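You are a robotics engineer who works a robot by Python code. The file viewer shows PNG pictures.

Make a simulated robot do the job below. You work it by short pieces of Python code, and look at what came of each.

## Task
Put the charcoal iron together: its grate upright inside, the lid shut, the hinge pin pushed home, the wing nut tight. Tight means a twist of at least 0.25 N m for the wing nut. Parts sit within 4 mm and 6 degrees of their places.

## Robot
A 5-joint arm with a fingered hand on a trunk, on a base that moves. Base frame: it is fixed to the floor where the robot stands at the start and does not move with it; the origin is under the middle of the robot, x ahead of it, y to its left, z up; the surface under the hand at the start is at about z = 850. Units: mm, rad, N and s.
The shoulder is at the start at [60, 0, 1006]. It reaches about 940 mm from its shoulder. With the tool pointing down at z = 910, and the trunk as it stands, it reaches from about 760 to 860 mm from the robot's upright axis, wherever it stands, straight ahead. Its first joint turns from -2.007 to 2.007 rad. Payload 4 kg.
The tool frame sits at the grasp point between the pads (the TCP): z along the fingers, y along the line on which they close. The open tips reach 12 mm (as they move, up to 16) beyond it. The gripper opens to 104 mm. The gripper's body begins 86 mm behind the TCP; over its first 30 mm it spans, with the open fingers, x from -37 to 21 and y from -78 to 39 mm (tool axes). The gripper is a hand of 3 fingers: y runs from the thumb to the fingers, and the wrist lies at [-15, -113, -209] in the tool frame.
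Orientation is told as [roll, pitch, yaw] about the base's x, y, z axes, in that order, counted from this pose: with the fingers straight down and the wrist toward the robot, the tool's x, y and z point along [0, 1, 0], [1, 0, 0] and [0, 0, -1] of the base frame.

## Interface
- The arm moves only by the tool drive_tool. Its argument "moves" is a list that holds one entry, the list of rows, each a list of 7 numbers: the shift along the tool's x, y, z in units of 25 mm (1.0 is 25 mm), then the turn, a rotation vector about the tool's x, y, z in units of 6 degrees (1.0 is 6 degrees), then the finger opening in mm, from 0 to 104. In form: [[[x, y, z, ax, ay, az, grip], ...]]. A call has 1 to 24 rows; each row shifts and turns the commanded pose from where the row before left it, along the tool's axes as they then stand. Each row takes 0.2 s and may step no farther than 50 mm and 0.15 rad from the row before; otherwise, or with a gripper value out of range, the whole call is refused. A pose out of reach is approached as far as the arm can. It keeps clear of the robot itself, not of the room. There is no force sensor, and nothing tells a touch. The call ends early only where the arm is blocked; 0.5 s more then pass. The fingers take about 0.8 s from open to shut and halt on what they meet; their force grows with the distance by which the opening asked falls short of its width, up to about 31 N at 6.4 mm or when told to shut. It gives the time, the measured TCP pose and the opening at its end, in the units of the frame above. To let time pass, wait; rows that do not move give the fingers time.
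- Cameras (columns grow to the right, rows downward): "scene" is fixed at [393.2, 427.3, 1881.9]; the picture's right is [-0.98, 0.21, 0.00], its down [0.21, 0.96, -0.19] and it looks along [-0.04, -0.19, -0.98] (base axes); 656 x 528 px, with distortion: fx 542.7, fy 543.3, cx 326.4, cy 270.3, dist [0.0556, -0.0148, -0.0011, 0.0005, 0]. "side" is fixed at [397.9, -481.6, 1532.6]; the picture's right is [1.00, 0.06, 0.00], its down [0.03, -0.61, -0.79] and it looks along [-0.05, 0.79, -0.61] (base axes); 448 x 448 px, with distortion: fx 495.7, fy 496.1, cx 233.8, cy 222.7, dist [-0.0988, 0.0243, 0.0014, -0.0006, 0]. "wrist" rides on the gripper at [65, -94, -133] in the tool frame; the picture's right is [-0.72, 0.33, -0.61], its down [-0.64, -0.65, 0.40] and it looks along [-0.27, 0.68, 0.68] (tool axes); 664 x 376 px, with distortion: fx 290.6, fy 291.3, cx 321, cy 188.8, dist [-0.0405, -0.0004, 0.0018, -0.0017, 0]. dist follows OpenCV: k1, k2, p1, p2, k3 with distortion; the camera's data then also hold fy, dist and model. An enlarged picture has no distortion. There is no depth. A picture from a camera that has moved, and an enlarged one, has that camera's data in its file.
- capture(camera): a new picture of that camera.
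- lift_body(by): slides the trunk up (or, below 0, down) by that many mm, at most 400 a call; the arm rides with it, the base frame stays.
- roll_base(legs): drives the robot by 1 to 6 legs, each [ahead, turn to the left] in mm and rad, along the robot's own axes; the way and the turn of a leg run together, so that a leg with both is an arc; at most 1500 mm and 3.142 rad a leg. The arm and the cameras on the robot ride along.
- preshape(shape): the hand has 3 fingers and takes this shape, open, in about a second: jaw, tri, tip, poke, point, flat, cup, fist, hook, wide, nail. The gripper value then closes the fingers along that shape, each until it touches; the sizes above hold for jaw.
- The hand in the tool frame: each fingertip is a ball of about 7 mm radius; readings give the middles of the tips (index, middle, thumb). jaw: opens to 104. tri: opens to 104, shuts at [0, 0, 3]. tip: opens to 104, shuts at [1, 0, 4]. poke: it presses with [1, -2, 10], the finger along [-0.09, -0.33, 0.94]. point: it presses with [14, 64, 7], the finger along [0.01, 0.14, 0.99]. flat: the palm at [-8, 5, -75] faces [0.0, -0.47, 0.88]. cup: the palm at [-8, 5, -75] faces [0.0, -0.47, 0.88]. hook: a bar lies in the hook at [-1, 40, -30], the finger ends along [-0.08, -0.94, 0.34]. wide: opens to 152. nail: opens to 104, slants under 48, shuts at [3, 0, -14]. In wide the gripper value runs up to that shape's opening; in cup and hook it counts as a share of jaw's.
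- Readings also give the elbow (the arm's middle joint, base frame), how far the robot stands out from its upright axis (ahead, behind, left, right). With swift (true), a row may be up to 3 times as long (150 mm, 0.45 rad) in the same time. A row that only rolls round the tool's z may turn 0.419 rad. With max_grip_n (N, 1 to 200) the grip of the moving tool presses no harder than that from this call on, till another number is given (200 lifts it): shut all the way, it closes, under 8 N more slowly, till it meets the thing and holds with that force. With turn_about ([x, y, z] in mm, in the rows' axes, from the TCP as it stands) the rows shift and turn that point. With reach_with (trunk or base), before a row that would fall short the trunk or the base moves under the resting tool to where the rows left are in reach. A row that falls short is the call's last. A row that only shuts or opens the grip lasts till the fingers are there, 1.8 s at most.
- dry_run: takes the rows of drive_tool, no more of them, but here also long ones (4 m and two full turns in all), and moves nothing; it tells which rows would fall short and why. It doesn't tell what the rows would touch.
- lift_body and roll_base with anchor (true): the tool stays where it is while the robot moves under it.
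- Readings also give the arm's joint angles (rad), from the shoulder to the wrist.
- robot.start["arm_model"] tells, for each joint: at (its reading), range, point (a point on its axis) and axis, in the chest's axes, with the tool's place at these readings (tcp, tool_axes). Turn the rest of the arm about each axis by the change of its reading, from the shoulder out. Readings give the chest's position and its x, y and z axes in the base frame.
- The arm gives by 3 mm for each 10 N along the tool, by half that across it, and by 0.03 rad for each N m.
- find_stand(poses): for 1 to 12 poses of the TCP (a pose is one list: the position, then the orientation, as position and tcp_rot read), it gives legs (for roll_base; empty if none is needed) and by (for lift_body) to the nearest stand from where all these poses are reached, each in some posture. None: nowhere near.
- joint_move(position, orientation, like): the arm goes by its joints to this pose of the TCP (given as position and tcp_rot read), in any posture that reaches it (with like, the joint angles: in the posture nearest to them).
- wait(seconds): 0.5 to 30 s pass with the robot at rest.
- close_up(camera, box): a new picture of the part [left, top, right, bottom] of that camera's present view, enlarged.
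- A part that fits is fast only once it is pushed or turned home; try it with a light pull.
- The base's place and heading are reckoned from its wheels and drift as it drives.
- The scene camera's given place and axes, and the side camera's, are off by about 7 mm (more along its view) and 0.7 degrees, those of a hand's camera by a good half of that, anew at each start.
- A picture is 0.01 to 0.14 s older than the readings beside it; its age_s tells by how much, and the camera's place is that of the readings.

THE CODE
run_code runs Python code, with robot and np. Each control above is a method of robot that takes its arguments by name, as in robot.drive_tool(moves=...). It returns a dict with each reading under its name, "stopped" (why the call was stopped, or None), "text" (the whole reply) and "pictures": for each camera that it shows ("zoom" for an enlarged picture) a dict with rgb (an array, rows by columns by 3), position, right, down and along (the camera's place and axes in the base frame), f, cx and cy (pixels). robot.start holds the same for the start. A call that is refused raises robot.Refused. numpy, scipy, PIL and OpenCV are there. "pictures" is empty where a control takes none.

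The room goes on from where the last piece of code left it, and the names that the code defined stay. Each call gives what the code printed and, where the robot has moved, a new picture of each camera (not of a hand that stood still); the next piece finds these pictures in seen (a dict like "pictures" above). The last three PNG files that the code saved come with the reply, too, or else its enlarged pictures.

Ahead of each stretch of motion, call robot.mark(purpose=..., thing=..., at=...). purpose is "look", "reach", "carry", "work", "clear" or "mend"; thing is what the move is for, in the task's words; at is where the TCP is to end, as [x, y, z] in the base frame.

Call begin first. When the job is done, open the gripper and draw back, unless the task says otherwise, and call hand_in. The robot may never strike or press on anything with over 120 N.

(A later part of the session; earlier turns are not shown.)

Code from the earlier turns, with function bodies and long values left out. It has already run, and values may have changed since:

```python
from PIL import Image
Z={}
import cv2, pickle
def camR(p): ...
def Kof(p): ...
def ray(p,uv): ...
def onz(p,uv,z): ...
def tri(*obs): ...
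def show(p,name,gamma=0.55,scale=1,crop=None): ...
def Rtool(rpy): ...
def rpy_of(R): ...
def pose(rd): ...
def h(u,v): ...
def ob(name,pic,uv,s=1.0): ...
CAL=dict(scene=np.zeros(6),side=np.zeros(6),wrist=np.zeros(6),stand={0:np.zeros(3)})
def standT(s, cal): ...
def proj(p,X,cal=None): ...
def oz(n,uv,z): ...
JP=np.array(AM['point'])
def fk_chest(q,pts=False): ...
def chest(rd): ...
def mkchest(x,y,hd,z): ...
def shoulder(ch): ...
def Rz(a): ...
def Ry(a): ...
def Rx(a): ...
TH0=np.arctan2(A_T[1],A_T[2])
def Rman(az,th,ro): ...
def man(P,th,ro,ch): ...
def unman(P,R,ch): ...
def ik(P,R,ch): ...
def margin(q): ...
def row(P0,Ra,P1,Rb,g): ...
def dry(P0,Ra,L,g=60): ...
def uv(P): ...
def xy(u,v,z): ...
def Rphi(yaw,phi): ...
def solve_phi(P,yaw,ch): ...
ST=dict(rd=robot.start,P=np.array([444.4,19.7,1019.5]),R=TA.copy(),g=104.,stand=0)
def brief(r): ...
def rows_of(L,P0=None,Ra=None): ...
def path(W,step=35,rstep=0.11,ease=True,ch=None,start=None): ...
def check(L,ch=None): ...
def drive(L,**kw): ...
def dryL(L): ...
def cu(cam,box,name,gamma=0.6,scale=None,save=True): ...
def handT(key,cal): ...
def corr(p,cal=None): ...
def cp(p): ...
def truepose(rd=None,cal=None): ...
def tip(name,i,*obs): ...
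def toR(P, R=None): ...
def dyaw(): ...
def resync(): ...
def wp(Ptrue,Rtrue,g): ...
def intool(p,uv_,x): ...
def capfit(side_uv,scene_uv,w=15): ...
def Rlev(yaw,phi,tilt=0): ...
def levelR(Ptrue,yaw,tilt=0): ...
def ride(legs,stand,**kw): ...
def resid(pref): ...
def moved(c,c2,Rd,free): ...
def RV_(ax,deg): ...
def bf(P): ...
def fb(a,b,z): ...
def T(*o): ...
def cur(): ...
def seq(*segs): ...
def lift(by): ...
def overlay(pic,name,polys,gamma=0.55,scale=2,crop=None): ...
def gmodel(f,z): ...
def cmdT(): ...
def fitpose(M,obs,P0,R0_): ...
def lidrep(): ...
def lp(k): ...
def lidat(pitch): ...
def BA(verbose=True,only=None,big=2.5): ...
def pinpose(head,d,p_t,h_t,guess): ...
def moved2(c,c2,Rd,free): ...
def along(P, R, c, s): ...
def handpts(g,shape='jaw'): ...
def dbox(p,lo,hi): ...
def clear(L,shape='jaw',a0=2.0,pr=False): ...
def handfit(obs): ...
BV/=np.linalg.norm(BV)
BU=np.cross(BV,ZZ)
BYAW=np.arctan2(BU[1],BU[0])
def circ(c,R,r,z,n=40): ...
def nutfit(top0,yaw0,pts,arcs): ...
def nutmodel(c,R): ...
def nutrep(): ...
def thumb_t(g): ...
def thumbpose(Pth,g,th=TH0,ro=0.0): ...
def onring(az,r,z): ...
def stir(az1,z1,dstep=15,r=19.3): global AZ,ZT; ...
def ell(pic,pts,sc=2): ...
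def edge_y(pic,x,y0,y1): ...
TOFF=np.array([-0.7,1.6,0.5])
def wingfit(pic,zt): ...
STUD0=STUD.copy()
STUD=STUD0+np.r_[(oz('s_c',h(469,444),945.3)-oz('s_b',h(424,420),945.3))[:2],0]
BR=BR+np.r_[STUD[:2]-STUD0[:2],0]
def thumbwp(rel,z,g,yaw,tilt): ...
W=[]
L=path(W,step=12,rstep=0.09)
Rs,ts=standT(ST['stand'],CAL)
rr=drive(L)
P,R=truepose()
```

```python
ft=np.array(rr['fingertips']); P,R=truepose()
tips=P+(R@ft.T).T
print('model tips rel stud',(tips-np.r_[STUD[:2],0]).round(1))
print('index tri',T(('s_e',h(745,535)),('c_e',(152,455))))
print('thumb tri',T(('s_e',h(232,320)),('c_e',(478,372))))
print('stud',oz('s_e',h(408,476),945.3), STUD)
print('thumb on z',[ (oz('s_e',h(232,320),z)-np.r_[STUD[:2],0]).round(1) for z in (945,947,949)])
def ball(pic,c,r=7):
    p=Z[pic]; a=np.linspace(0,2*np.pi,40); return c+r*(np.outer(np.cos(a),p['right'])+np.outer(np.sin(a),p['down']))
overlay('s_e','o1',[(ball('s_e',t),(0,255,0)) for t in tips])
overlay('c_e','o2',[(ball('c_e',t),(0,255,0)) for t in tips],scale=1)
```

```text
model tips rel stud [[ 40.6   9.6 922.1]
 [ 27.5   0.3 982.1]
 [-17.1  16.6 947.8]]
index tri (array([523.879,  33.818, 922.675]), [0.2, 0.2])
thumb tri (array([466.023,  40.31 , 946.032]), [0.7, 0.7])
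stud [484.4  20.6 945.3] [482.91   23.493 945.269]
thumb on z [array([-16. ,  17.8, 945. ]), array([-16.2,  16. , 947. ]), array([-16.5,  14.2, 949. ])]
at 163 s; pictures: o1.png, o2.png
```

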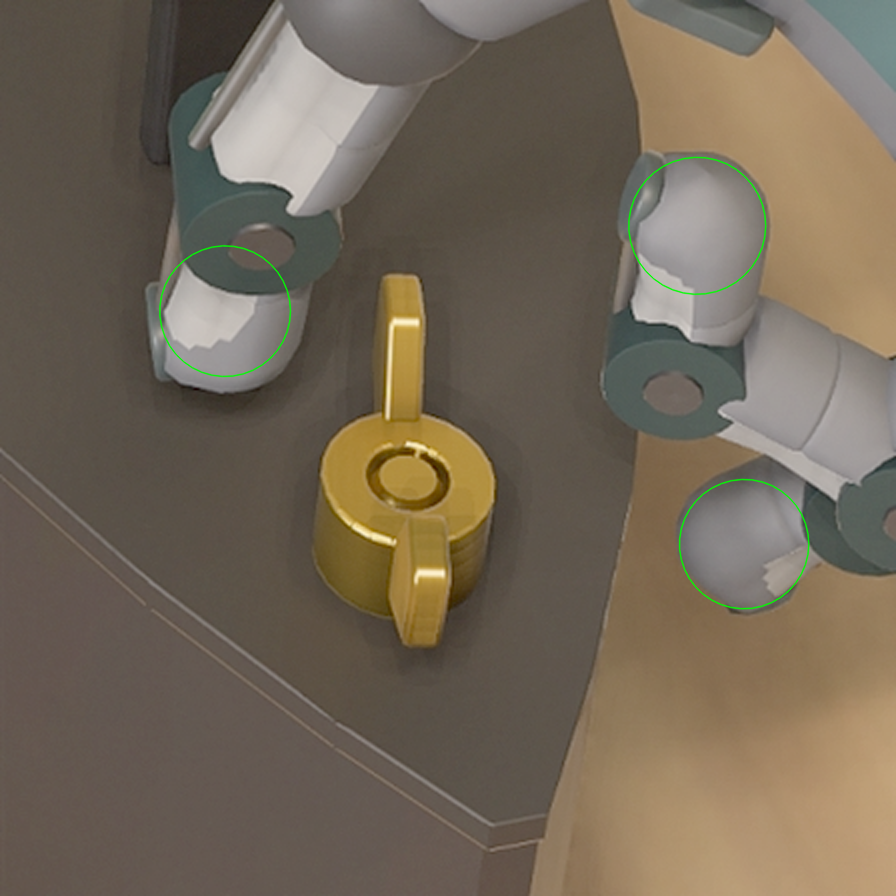

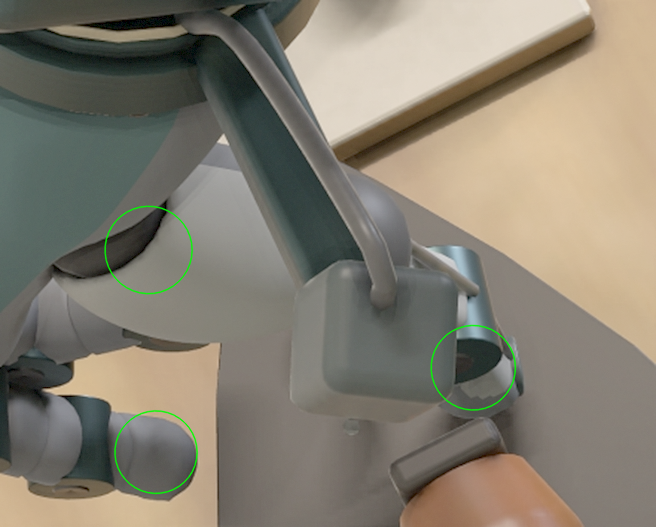

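```python
d=np.r_[(oz('s_e',h(408,476),945.3)-oz('s_c',h(469,444),945.3))[:2],0]; STUD=STUD+d; BR=BR+d; print(STUD,'wing',wingfit('s_e',945.5))
Pc,Rc=cmdT(); P2=Pc+np.array([0.3,-3.0,1.5]); R2,f=levelR(P2,np.radians(-6),np.radians(-23))
Pr,Rr=toR(P2,R2)
L=[(Pr,Rr,42.0),(Pr,Rr,0.0),(Pr,Rr,0.0),(Pr,Rr,0.0)]
robot.mark(purpose='work',thing='wing nut',at=np.round(Pr).tolist())
rr=drive(L,max_grip_n=15); print(rr['fingertips'])
cu('side',[280,295,340,355],'s_f')
cu('scene',[200,135,260,183],'c_f',gamma=0.8)
P,R=truepose(); ft=np.array(rr['fingertips']); tips=P+(R@ft.T).T; print((tips-np.r_[STUD[:2],0]).round(1))
```

```text
[484.11   20.193 945.269] wing 90
{'stopped': None, 'time': 168.9, 'position': [496.9, 48.6, 938.8], 'tcp_rot': [0.04, 0.401, -0.074], 'width': 25.7, 'joint angles': [1.587, 0.342, 0.0, 1.775, 0.0, 0.777, 0.152], 'robot x, y, heading': [8.3, -62.5, 1.645], 'chest position': [5.7, -59.7, 1018.8]}
  meas-cmd (u,v,z) [ 0.6 -2.  -3.2] rot [-0.    -0.    -0.002]
[[0.5, 18.9, 4.5], [-7.9, -1.6, -58.3], [1.1, -19.2, 3.9]]
[[ 28.2  12.4 927.3]
 [ 32.5   1.  992.8]
 [ -6.4  16.7 942.7]]
at 171 s; pictures: scene, wrist, side, s_f.png, c_f.png
```

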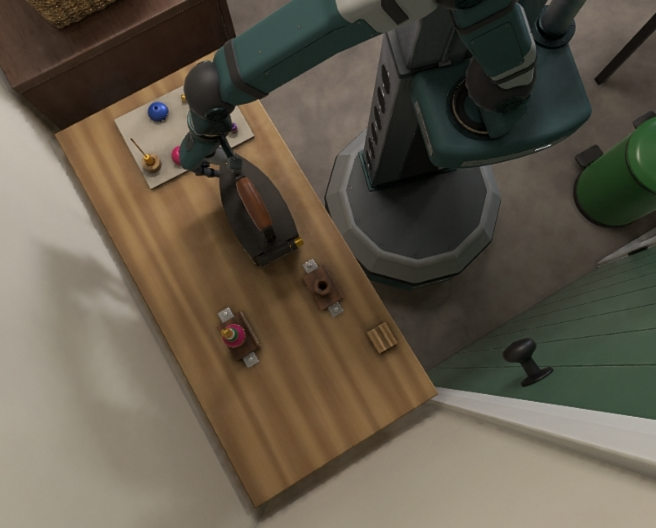

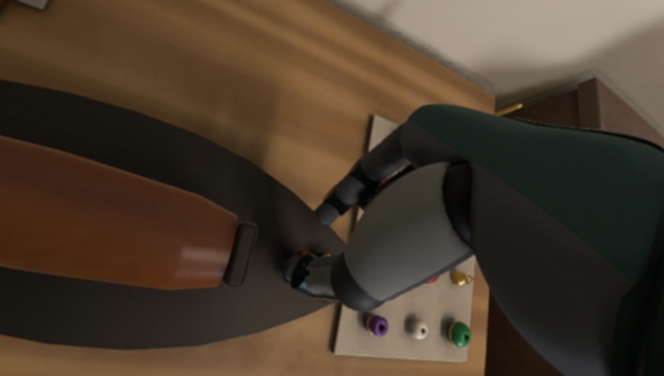

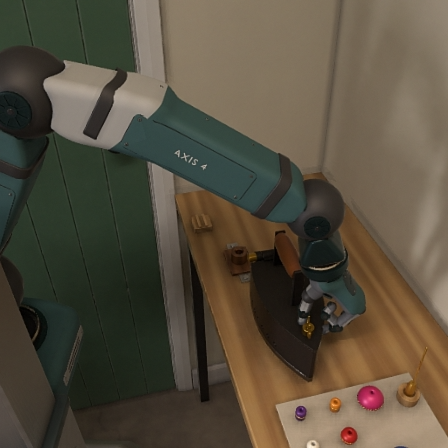

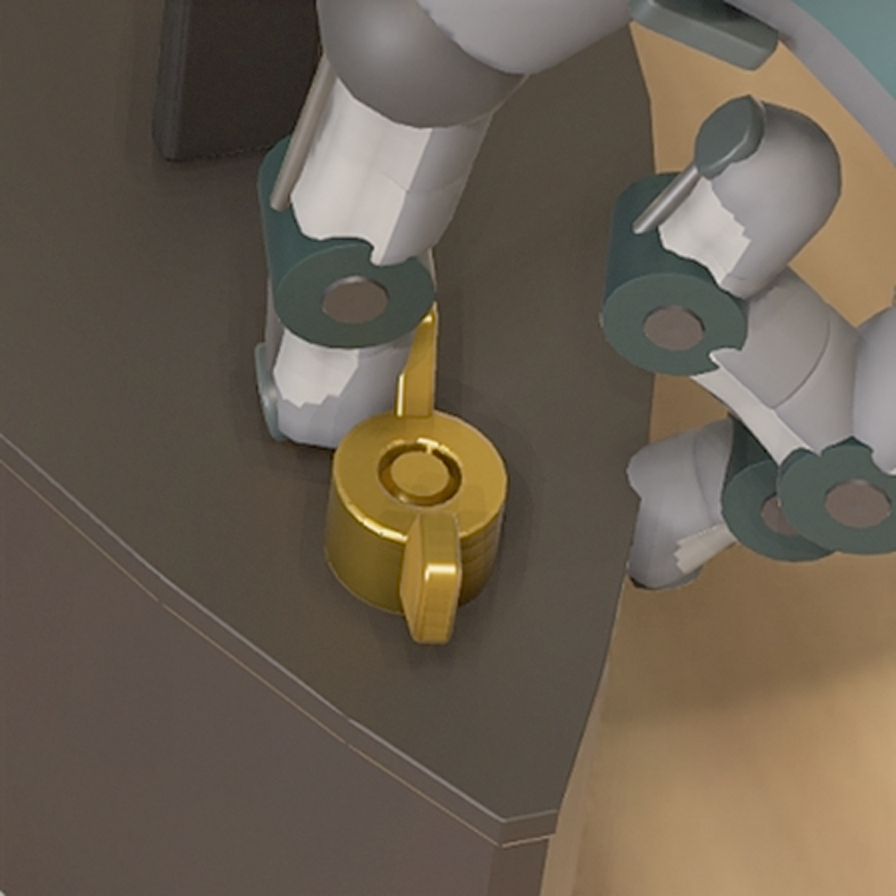

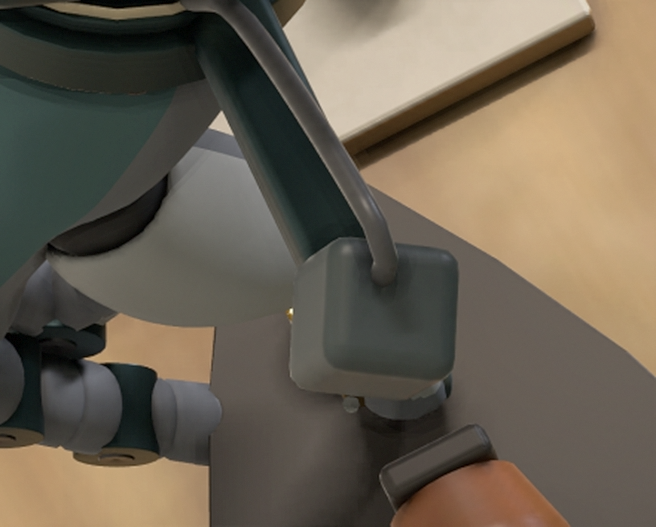

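```python
robot.mark(purpose='work',thing='wing nut',at=np.round(Pr).tolist())
rr=drive([(Pr,Rr,0.0)],max_grip_n=200); print(rr['fingertips']); print(rr['text'])
cu('side',[280,295,340,355],'s_g')
cu('scene',[200,135,260,183],'c_g',gamma=0.8)
P,R=truepose(); ft=np.array(rr['fingertips']); tips=P+(R@ft.T).T; print((tips-np.r_[STUD[:2],0]).round(1))
```

```text
{'stopped': None, 'time': 171.9, 'position': [497.2, 48.3, 939.0], 'tcp_rot': [0.042, 0.391, -0.074], 'width': 22.6, 'joint angles': [1.588, 0.337, 0.0, 1.782, 0.0, 0.764, 0.15], 'robot x, y, heading': [8.3, -62.5, 1.645], 'chest position': [5.6, -59.7, 1018.8]}
  meas-cmd (u,v,z) [ 0.8 -2.3 -3. ] rot [ 0.001 -0.011 -0.003]
[[0.5, 18.9, 4.5], [-7.9, -1.6, -58.3], [0.8, -18.9, 2.1]]
time: 171.9
position: [497.2, 48.3, 939.0]
tcp_rot: [0.042, 0.391, -0.074]
width: 22.6
shape: tip
fingertips: [[0.5, 18.9, 4.5], [-7.9, -1.6, -58.3], [0.8, -18.9, 2.1]]
joint angles: [1.588, 0.337, 0.0, 1.782, 0.0, 0.764, 0.15]
elbow: [149.6, 8.2, 1327.1]
joints allow a turn about the tool's z of: [0.0, 0.0]
trunk travel left (down, up): [-533.0, 457.0]
robot x, y, heading: [8.3, -62.5, 1.645]
stands out: [286.0, 286.0, 326.0, 569.0]
chest position: [5.6, -59.7, 1018.8]
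chest axes: [[-0.0741, 0.9973, -0.0001], [-0.9973, -0.0741, 0.0001], [0.0001, 0.0001, 1.0]]
[[ 28.6  12.1 927.7]
 [ 32.2   0.6 993.2]
 [ -5.2  15.9 944.3]]
at 173 s; pictures: scene, wrist, side, s_g.png, c_g.png
```

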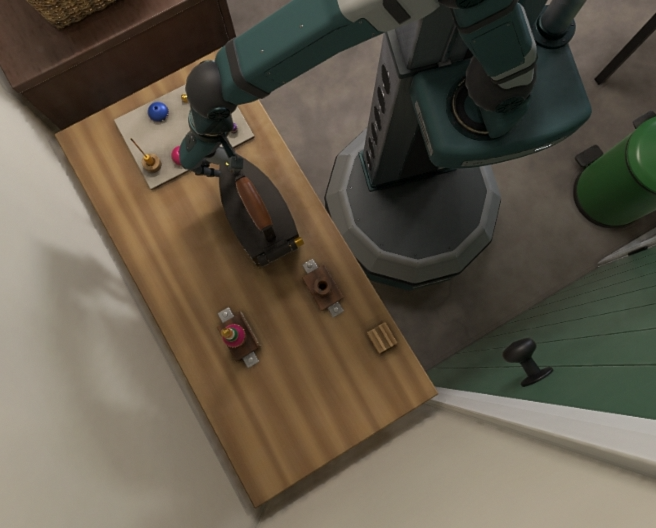

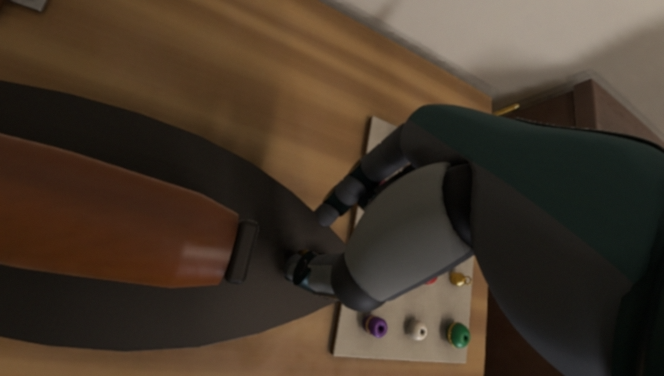

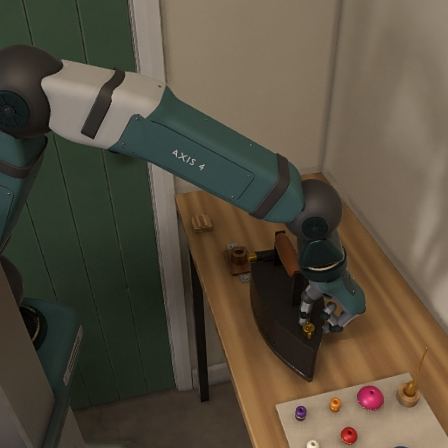

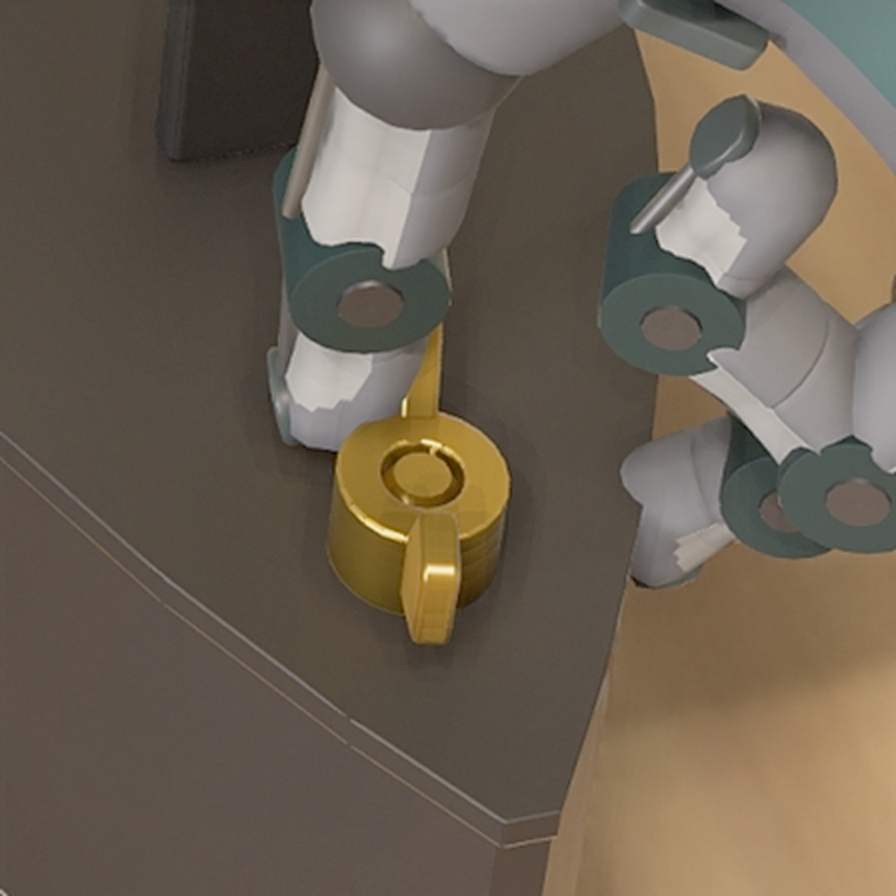

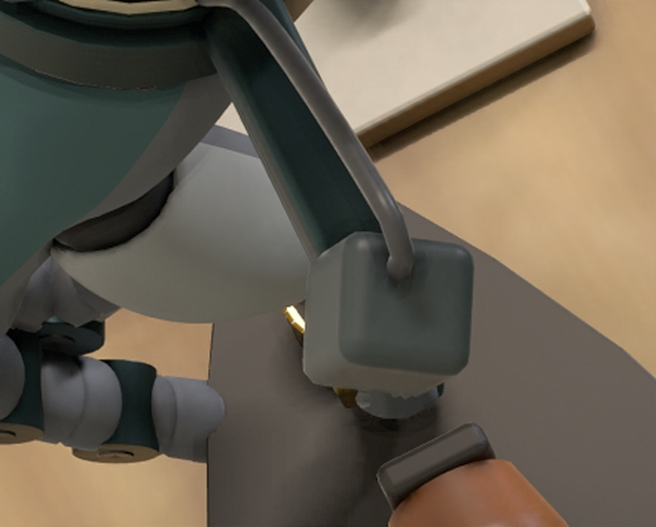

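```python
r2=robot.capture(camera='side'); print(r2['text'][:600])
cu('side',[294,312,322,340],'s_h')
# angle from the near wing's top corner and the stud centre
for nm,c,w in [('s_e',(408,476),(430,573)),('s_f',(419,473),(440,569)),('s_g',(422,476),(440,571))]:
    a=oz(nm,h(*c),945.3); b=oz(nm,h(*w),952.5); d=b-a; print(nm,a,b,round(np.degrees(np.arctan2(d[1],d[0]))%180,1))
```

```text
taken
s_e [484.4  20.6 945.3] [484.8   1.8 952.5] 91.2
s_f [485.6  21.  945.3] [485.8   2.3 952.5] 90.6
s_g [485.9  20.6 945.3] [485.8   2.1 952.5] 89.7
at 176 s; pictures: s_h.png
```

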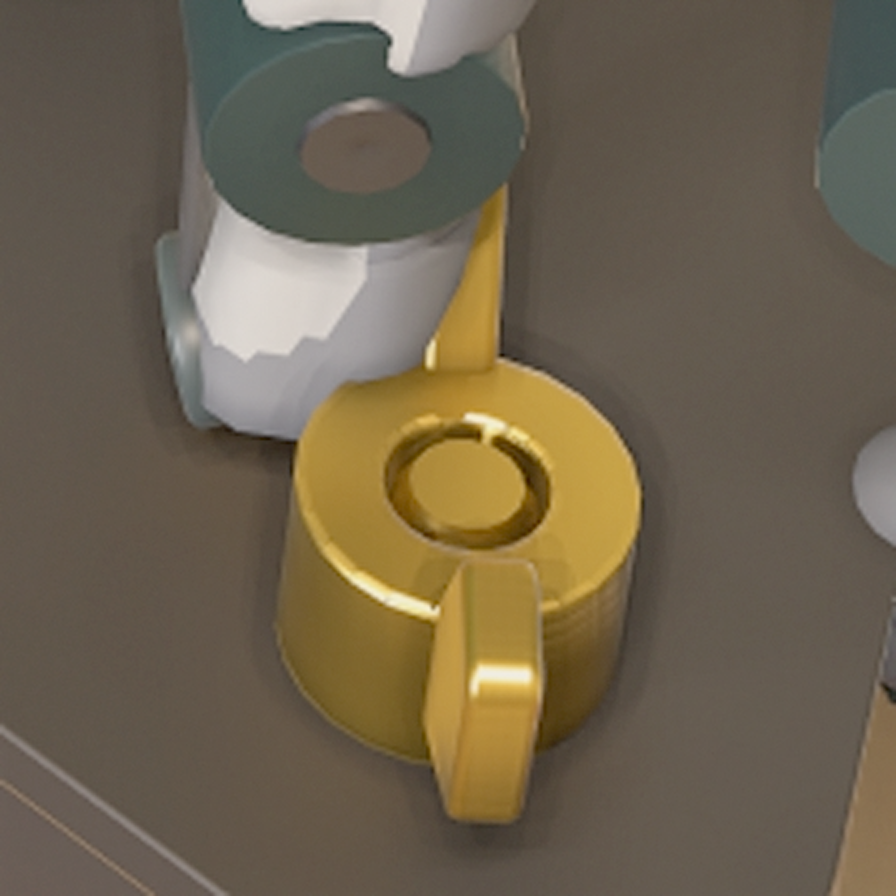

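```python
rr=robot.wait(seconds=1.0); ST['rd']=rr; brief(rr); print(rr['fingertips'])
cu('side',[294,312,322,340],'s_i')
cu('wrist',[250,170,400,320],'w_i',gamma=0.5)
def hl(nm,box):
    g=Z[nm]['rgb'].astype(float).sum(2); x0,y0,x1,y1=[b//2 for b in box]; s=g[y0:y1,x0:x1]; w=np.clip(s-np.percentile(s,88),0,None)
    yy,xx=np.mgrid[y0:y1,x0:x1]; return (w*xx).sum()/w.sum(),(w*yy).sum()/w.sum()
for nm in ('s_h','s_i'):
    print(nm,np.round(hl(nm,(460,650,545,710)),2),np.round(hl(nm,(450,405,530,445)),2))
```

```text
{'stopped': None, 'time': 179.0, 'position': [497.0, 48.2, 939.1], 'tcp_rot': [0.042, 0.382, -0.073], 'width': 21.5, 'joint angles': [1.588, 0.332, 0.0, 1.789, 0.0, 0.754, 0.148], 'robot x, y, heading': [8.3, -62.5, 1.645], 'chest position': [5.6, -59.8, 1018.8]}
[[-0.1, 17.9, 4.9], [-7.3, -2.6, -58.4], [0.0, -17.5, 1.7]]
s_h [250.92 336.92] [243.19 210.79]
s_i [250.78 334.84] [242.72 208.81]
at 181 s; pictures: scene, wrist, side, s_i.png, w_i.png
```

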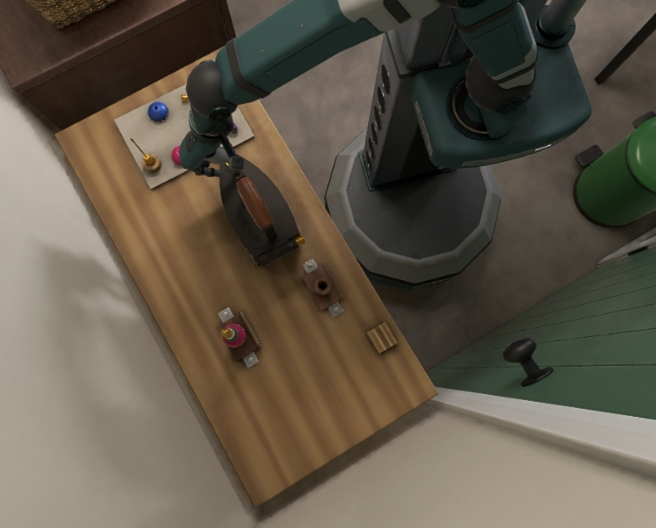

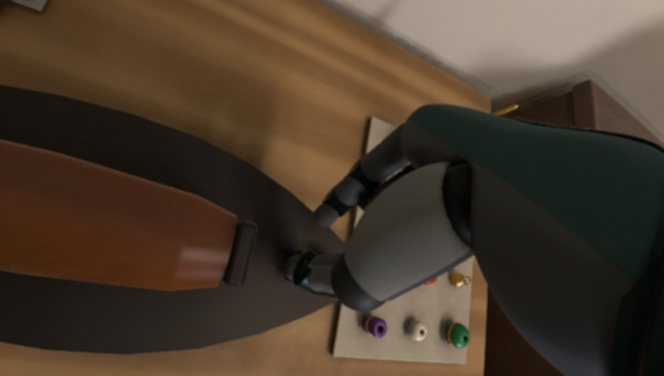

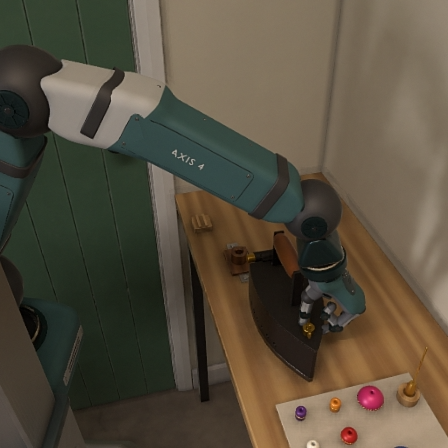

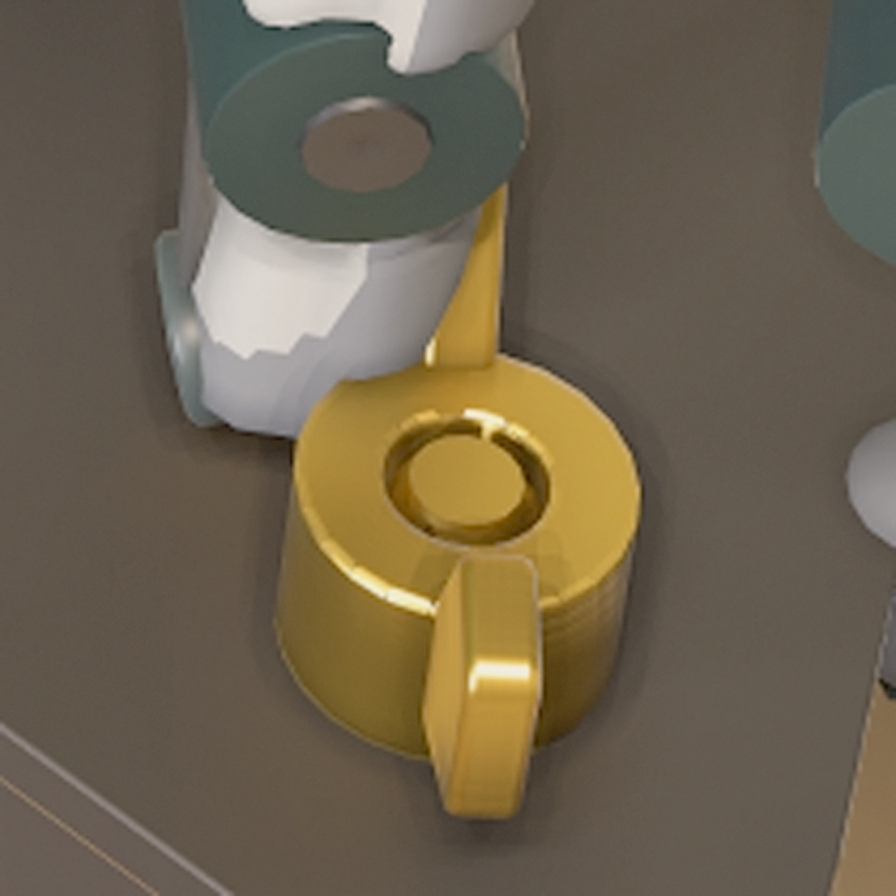

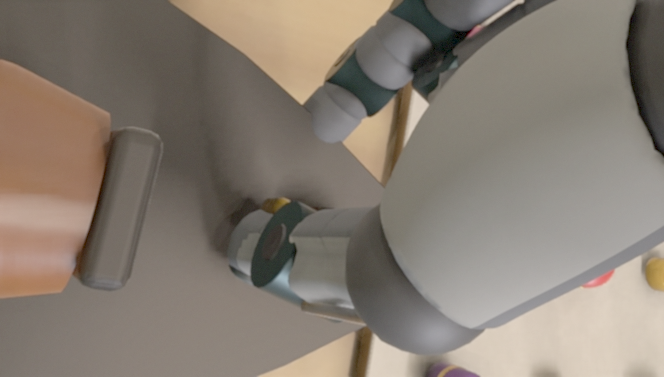

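```python
Pc,Rc=cmdT()
def lw(P,yaw,tilt,g):
    R,f=levelR(np.array(P,float),np.radians(yaw),np.radians(tilt)); return wp(np.array(P,float),R,g)
L0=[(ST['P'].copy(),ST['R'].copy(),50.0)]
st=cur(); st[5]=50
L1=path([lw(Pc+[0,0,28],-6,-23,58),lw(Pc+[0,-22,80],-6,-20,76),lw(Pc+[-8,-75,140],-10,-14,90)],step=30,start=st)
L=L0+L1
check(L); clear(L,'tip',a0=0,pr=True); dryL(L)
robot.mark(purpose='clear',thing='wing nut',at=np.round(L[-1][0]).tolist())
rr=drive(L)
cu('side',[294,312,322,340],'s_j')
cu('side',[225,225,345,390],'s_k')
cu('scene',[200,130,330,280],'c_k',gamma=0.7)
print(np.round(hl('s_j',(440,630,560,730)),2),np.round(hl('s_j',(430,390,550,460)),2))
```

```text
Traceback (most recent call last):
  File "code115", line 8, in <module>
    check(L); clear(L,'tip',a0=0,pr=True); dryL(L)
    ~~~~~^^^
  File "code11", line 27, in check
    ch=ch or chest(ST['rd']); m=[margin(ik(P,R,ch)) for P,R,g in L]
                                        ~~^^^^^^^^
  File "code9", line 38, in ik
    if d>L1+L2: return None
         ~~^~~
ValueError: setting an array element with a sequence. The requested array has an inhomogeneous shape after 2 dimensions. The detected shape was (8, 3) + inhomogeneous part.
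at 181 s; pictures: none, as the robot has not moved
```

```python
L1=np.linalg.norm(JP[3]-JP[1])
check(L); clear(L,'tip',a0=0,pr=True); dryL(L)
robot.mark(purpose='clear',thing='wing nut',at=np.round(L[-1][0]).tolist())
rr=drive(L)
cu('side',[294,312,322,340],'s_j')
cu('side',[225,225,345,390],'s_k')
cu('scene',[200,130,330,280],'c_k',gamma=0.7)
print(np.round(hl('s_j',(440,630,560,730)),2),np.round(hl('s_j',(430,390,550,460)),2))
```

```text
9 rows, least joint margin 0.22
clearance post, handle, body [24.1 17.  -6.4] [1 1 0]
[[ 24.  24.  25.  37.  57.  81. 105. 119. 126.]
 [ 17.  17.  19.  34.  56.  80. 104. 119. 126.]
 [ -6.  -1.  24.  47.  69.  90. 113. 126. 133.]]
every row is in reach
fingertips at the last pose, as now bent (base frame): [[507.0, -28.0, 1071.0], [501.0, -37.0, 1137.0], [473.0, -23.0, 1082.0]]
{'stopped': None, 'time': 186.4, 'position': [490.8, -25.6, 1081.0], 'tcp_rot': [0.027, 0.249, -0.139], 'width': 89.9, 'joint angles': [1.733, 0.115, 0.0, 1.674, 0.0, 0.953, 0.063], 'robot x, y, heading': [8.3, -62.5, 1.645], 'chest position': [5.6, -59.8, 1018.8]}
  meas-cmd (u,v,z) [ 0.4 -0.8 -1. ] rot [0.001 0.005 0.003]
[253.   331.62] [245.92 206.81]
at 186 s; pictures: scene, wrist, side, s_j.png, s_k.png, c_k.png
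```

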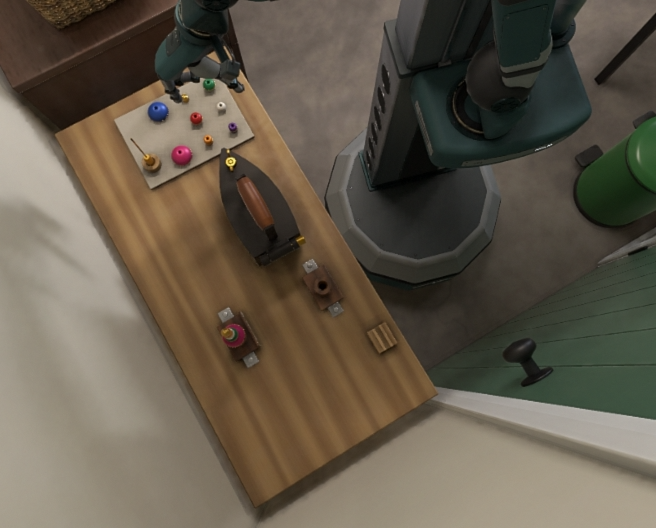

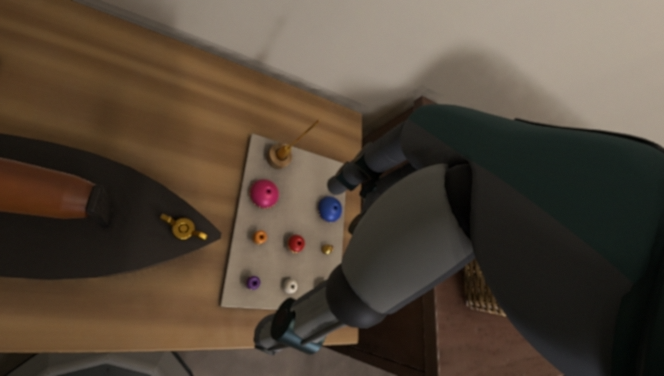

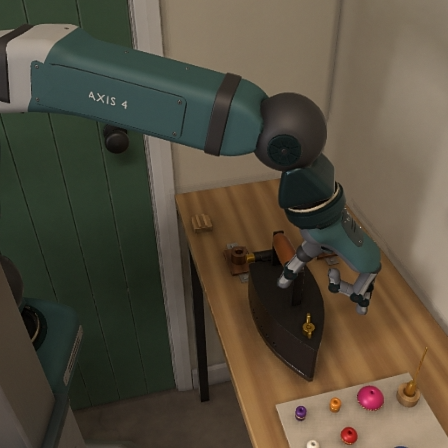

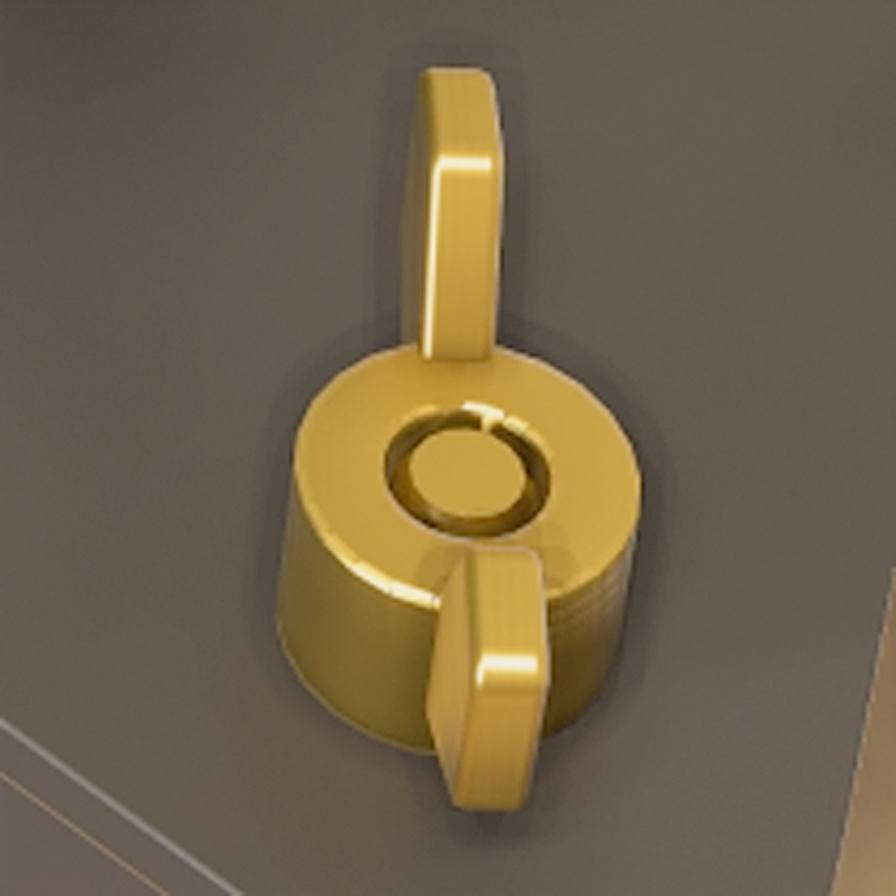

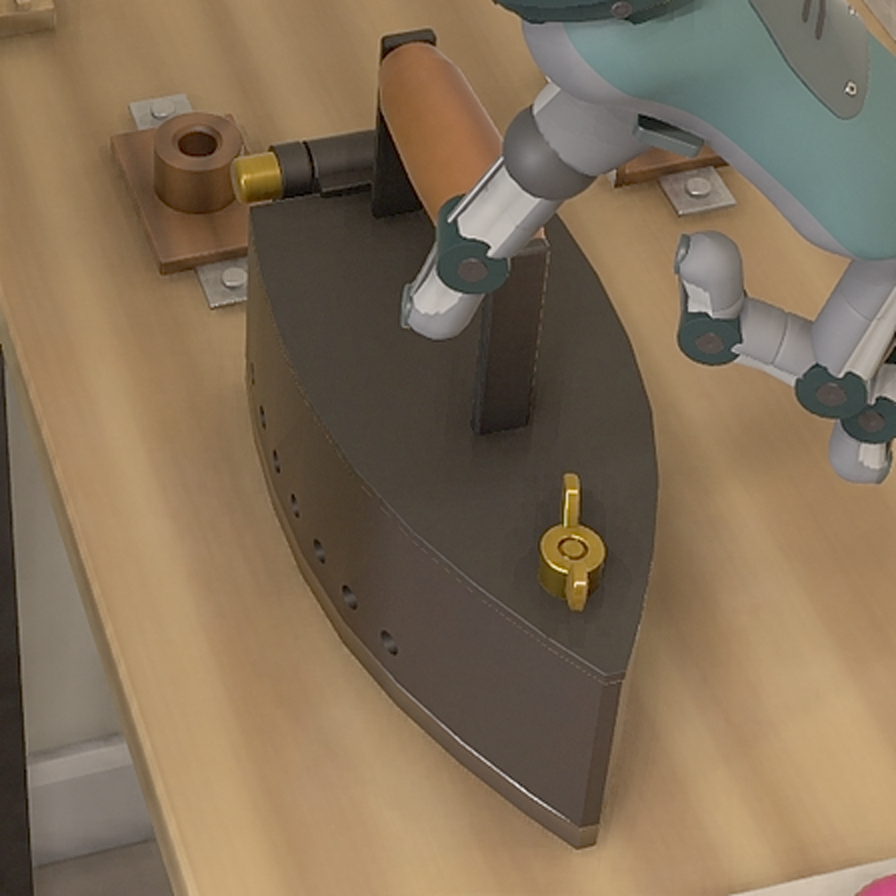

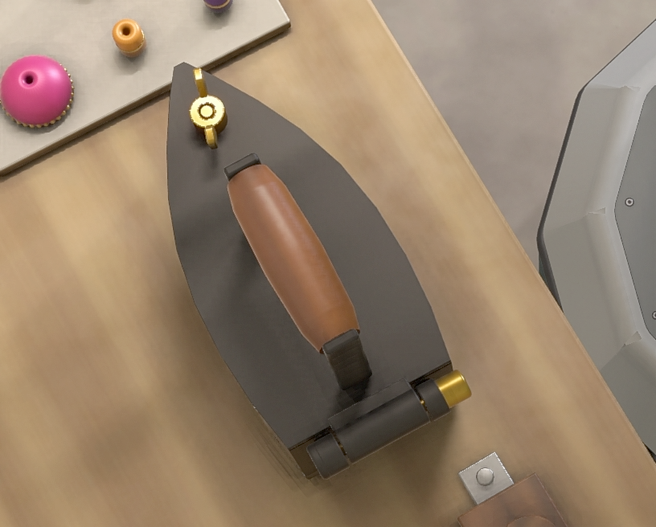

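```python
cu('scene',[245,215,320,275],'c_l',gamma=0.6)
cu('side',[235,232,295,292],'s_l')
a=robot.start['pictures']['scene']['rgb']; b=robot.capture(camera='scene')['pictures']['scene']['rgb']
Image.fromarray(cv2.resize(np.hstack([a[50:400,90:430],b[50:400,90:430]]),None,fx=2,fy=2,interpolation=cv2.INTER_CUBIC)).save('cmp.png')
```

```text
at 186 s; pictures: c_l.png, s_l.png, cmp.png
```

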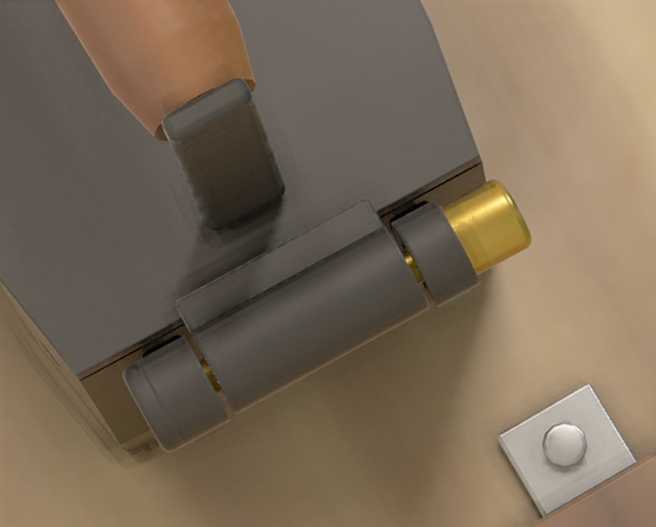

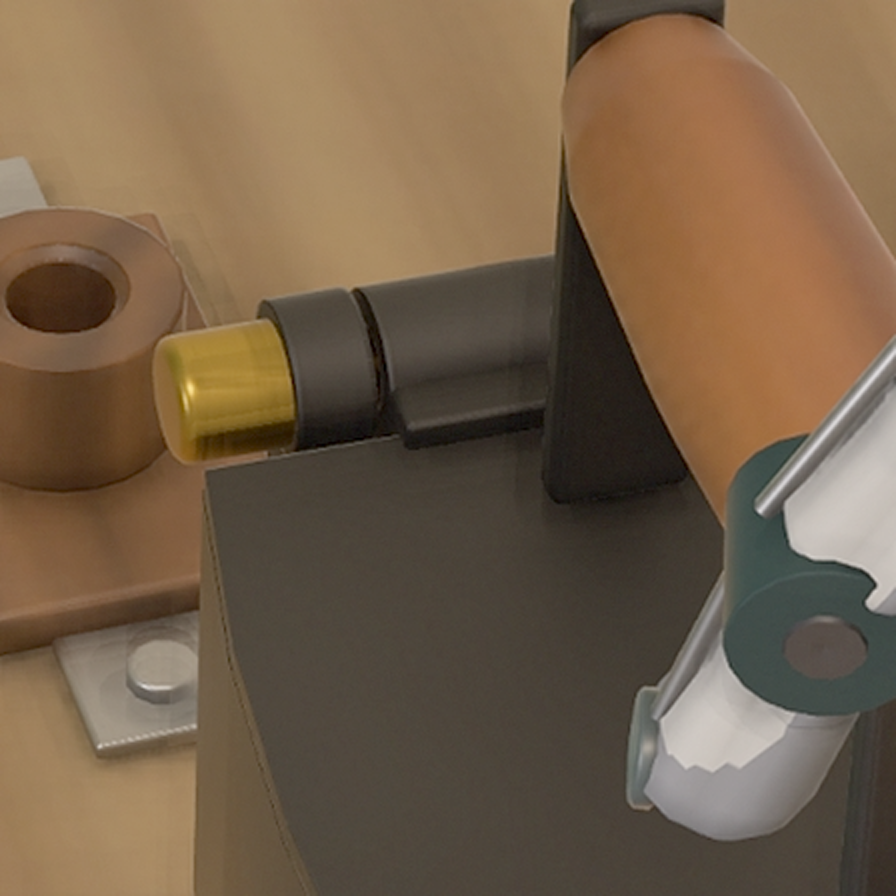

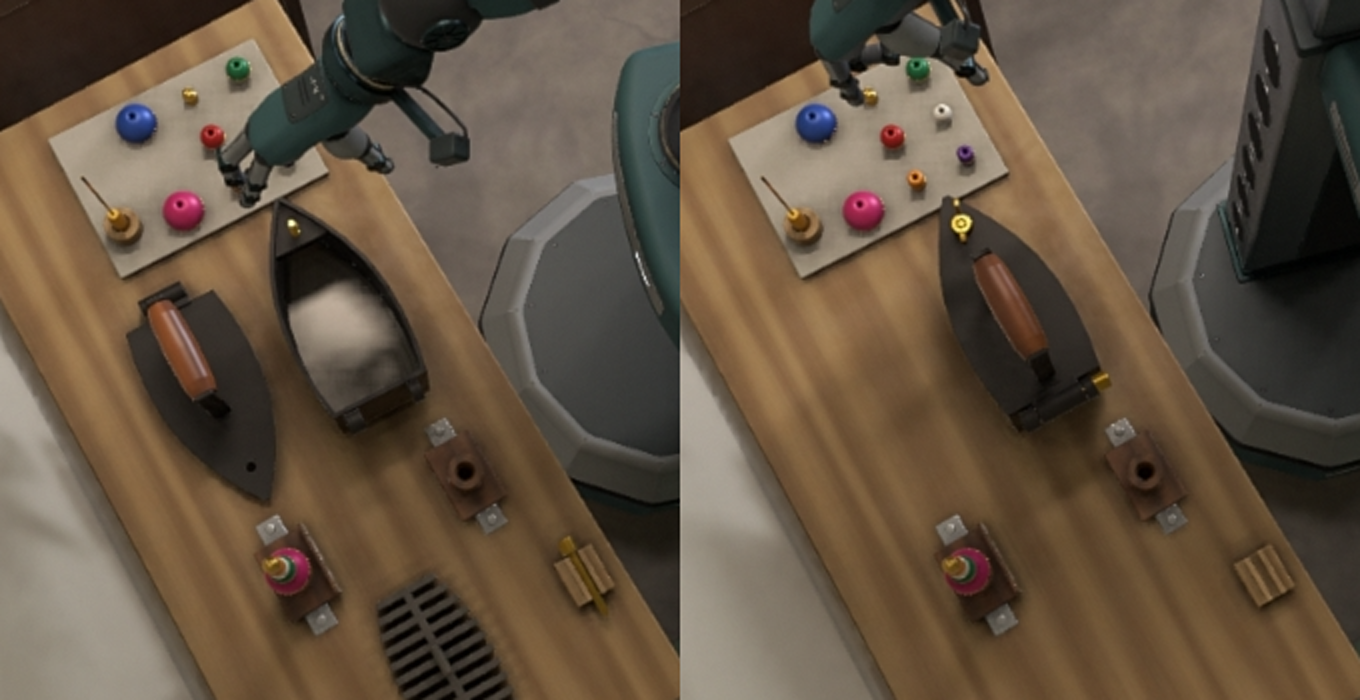

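Request:
hand_in()

```text
Handed in.
```

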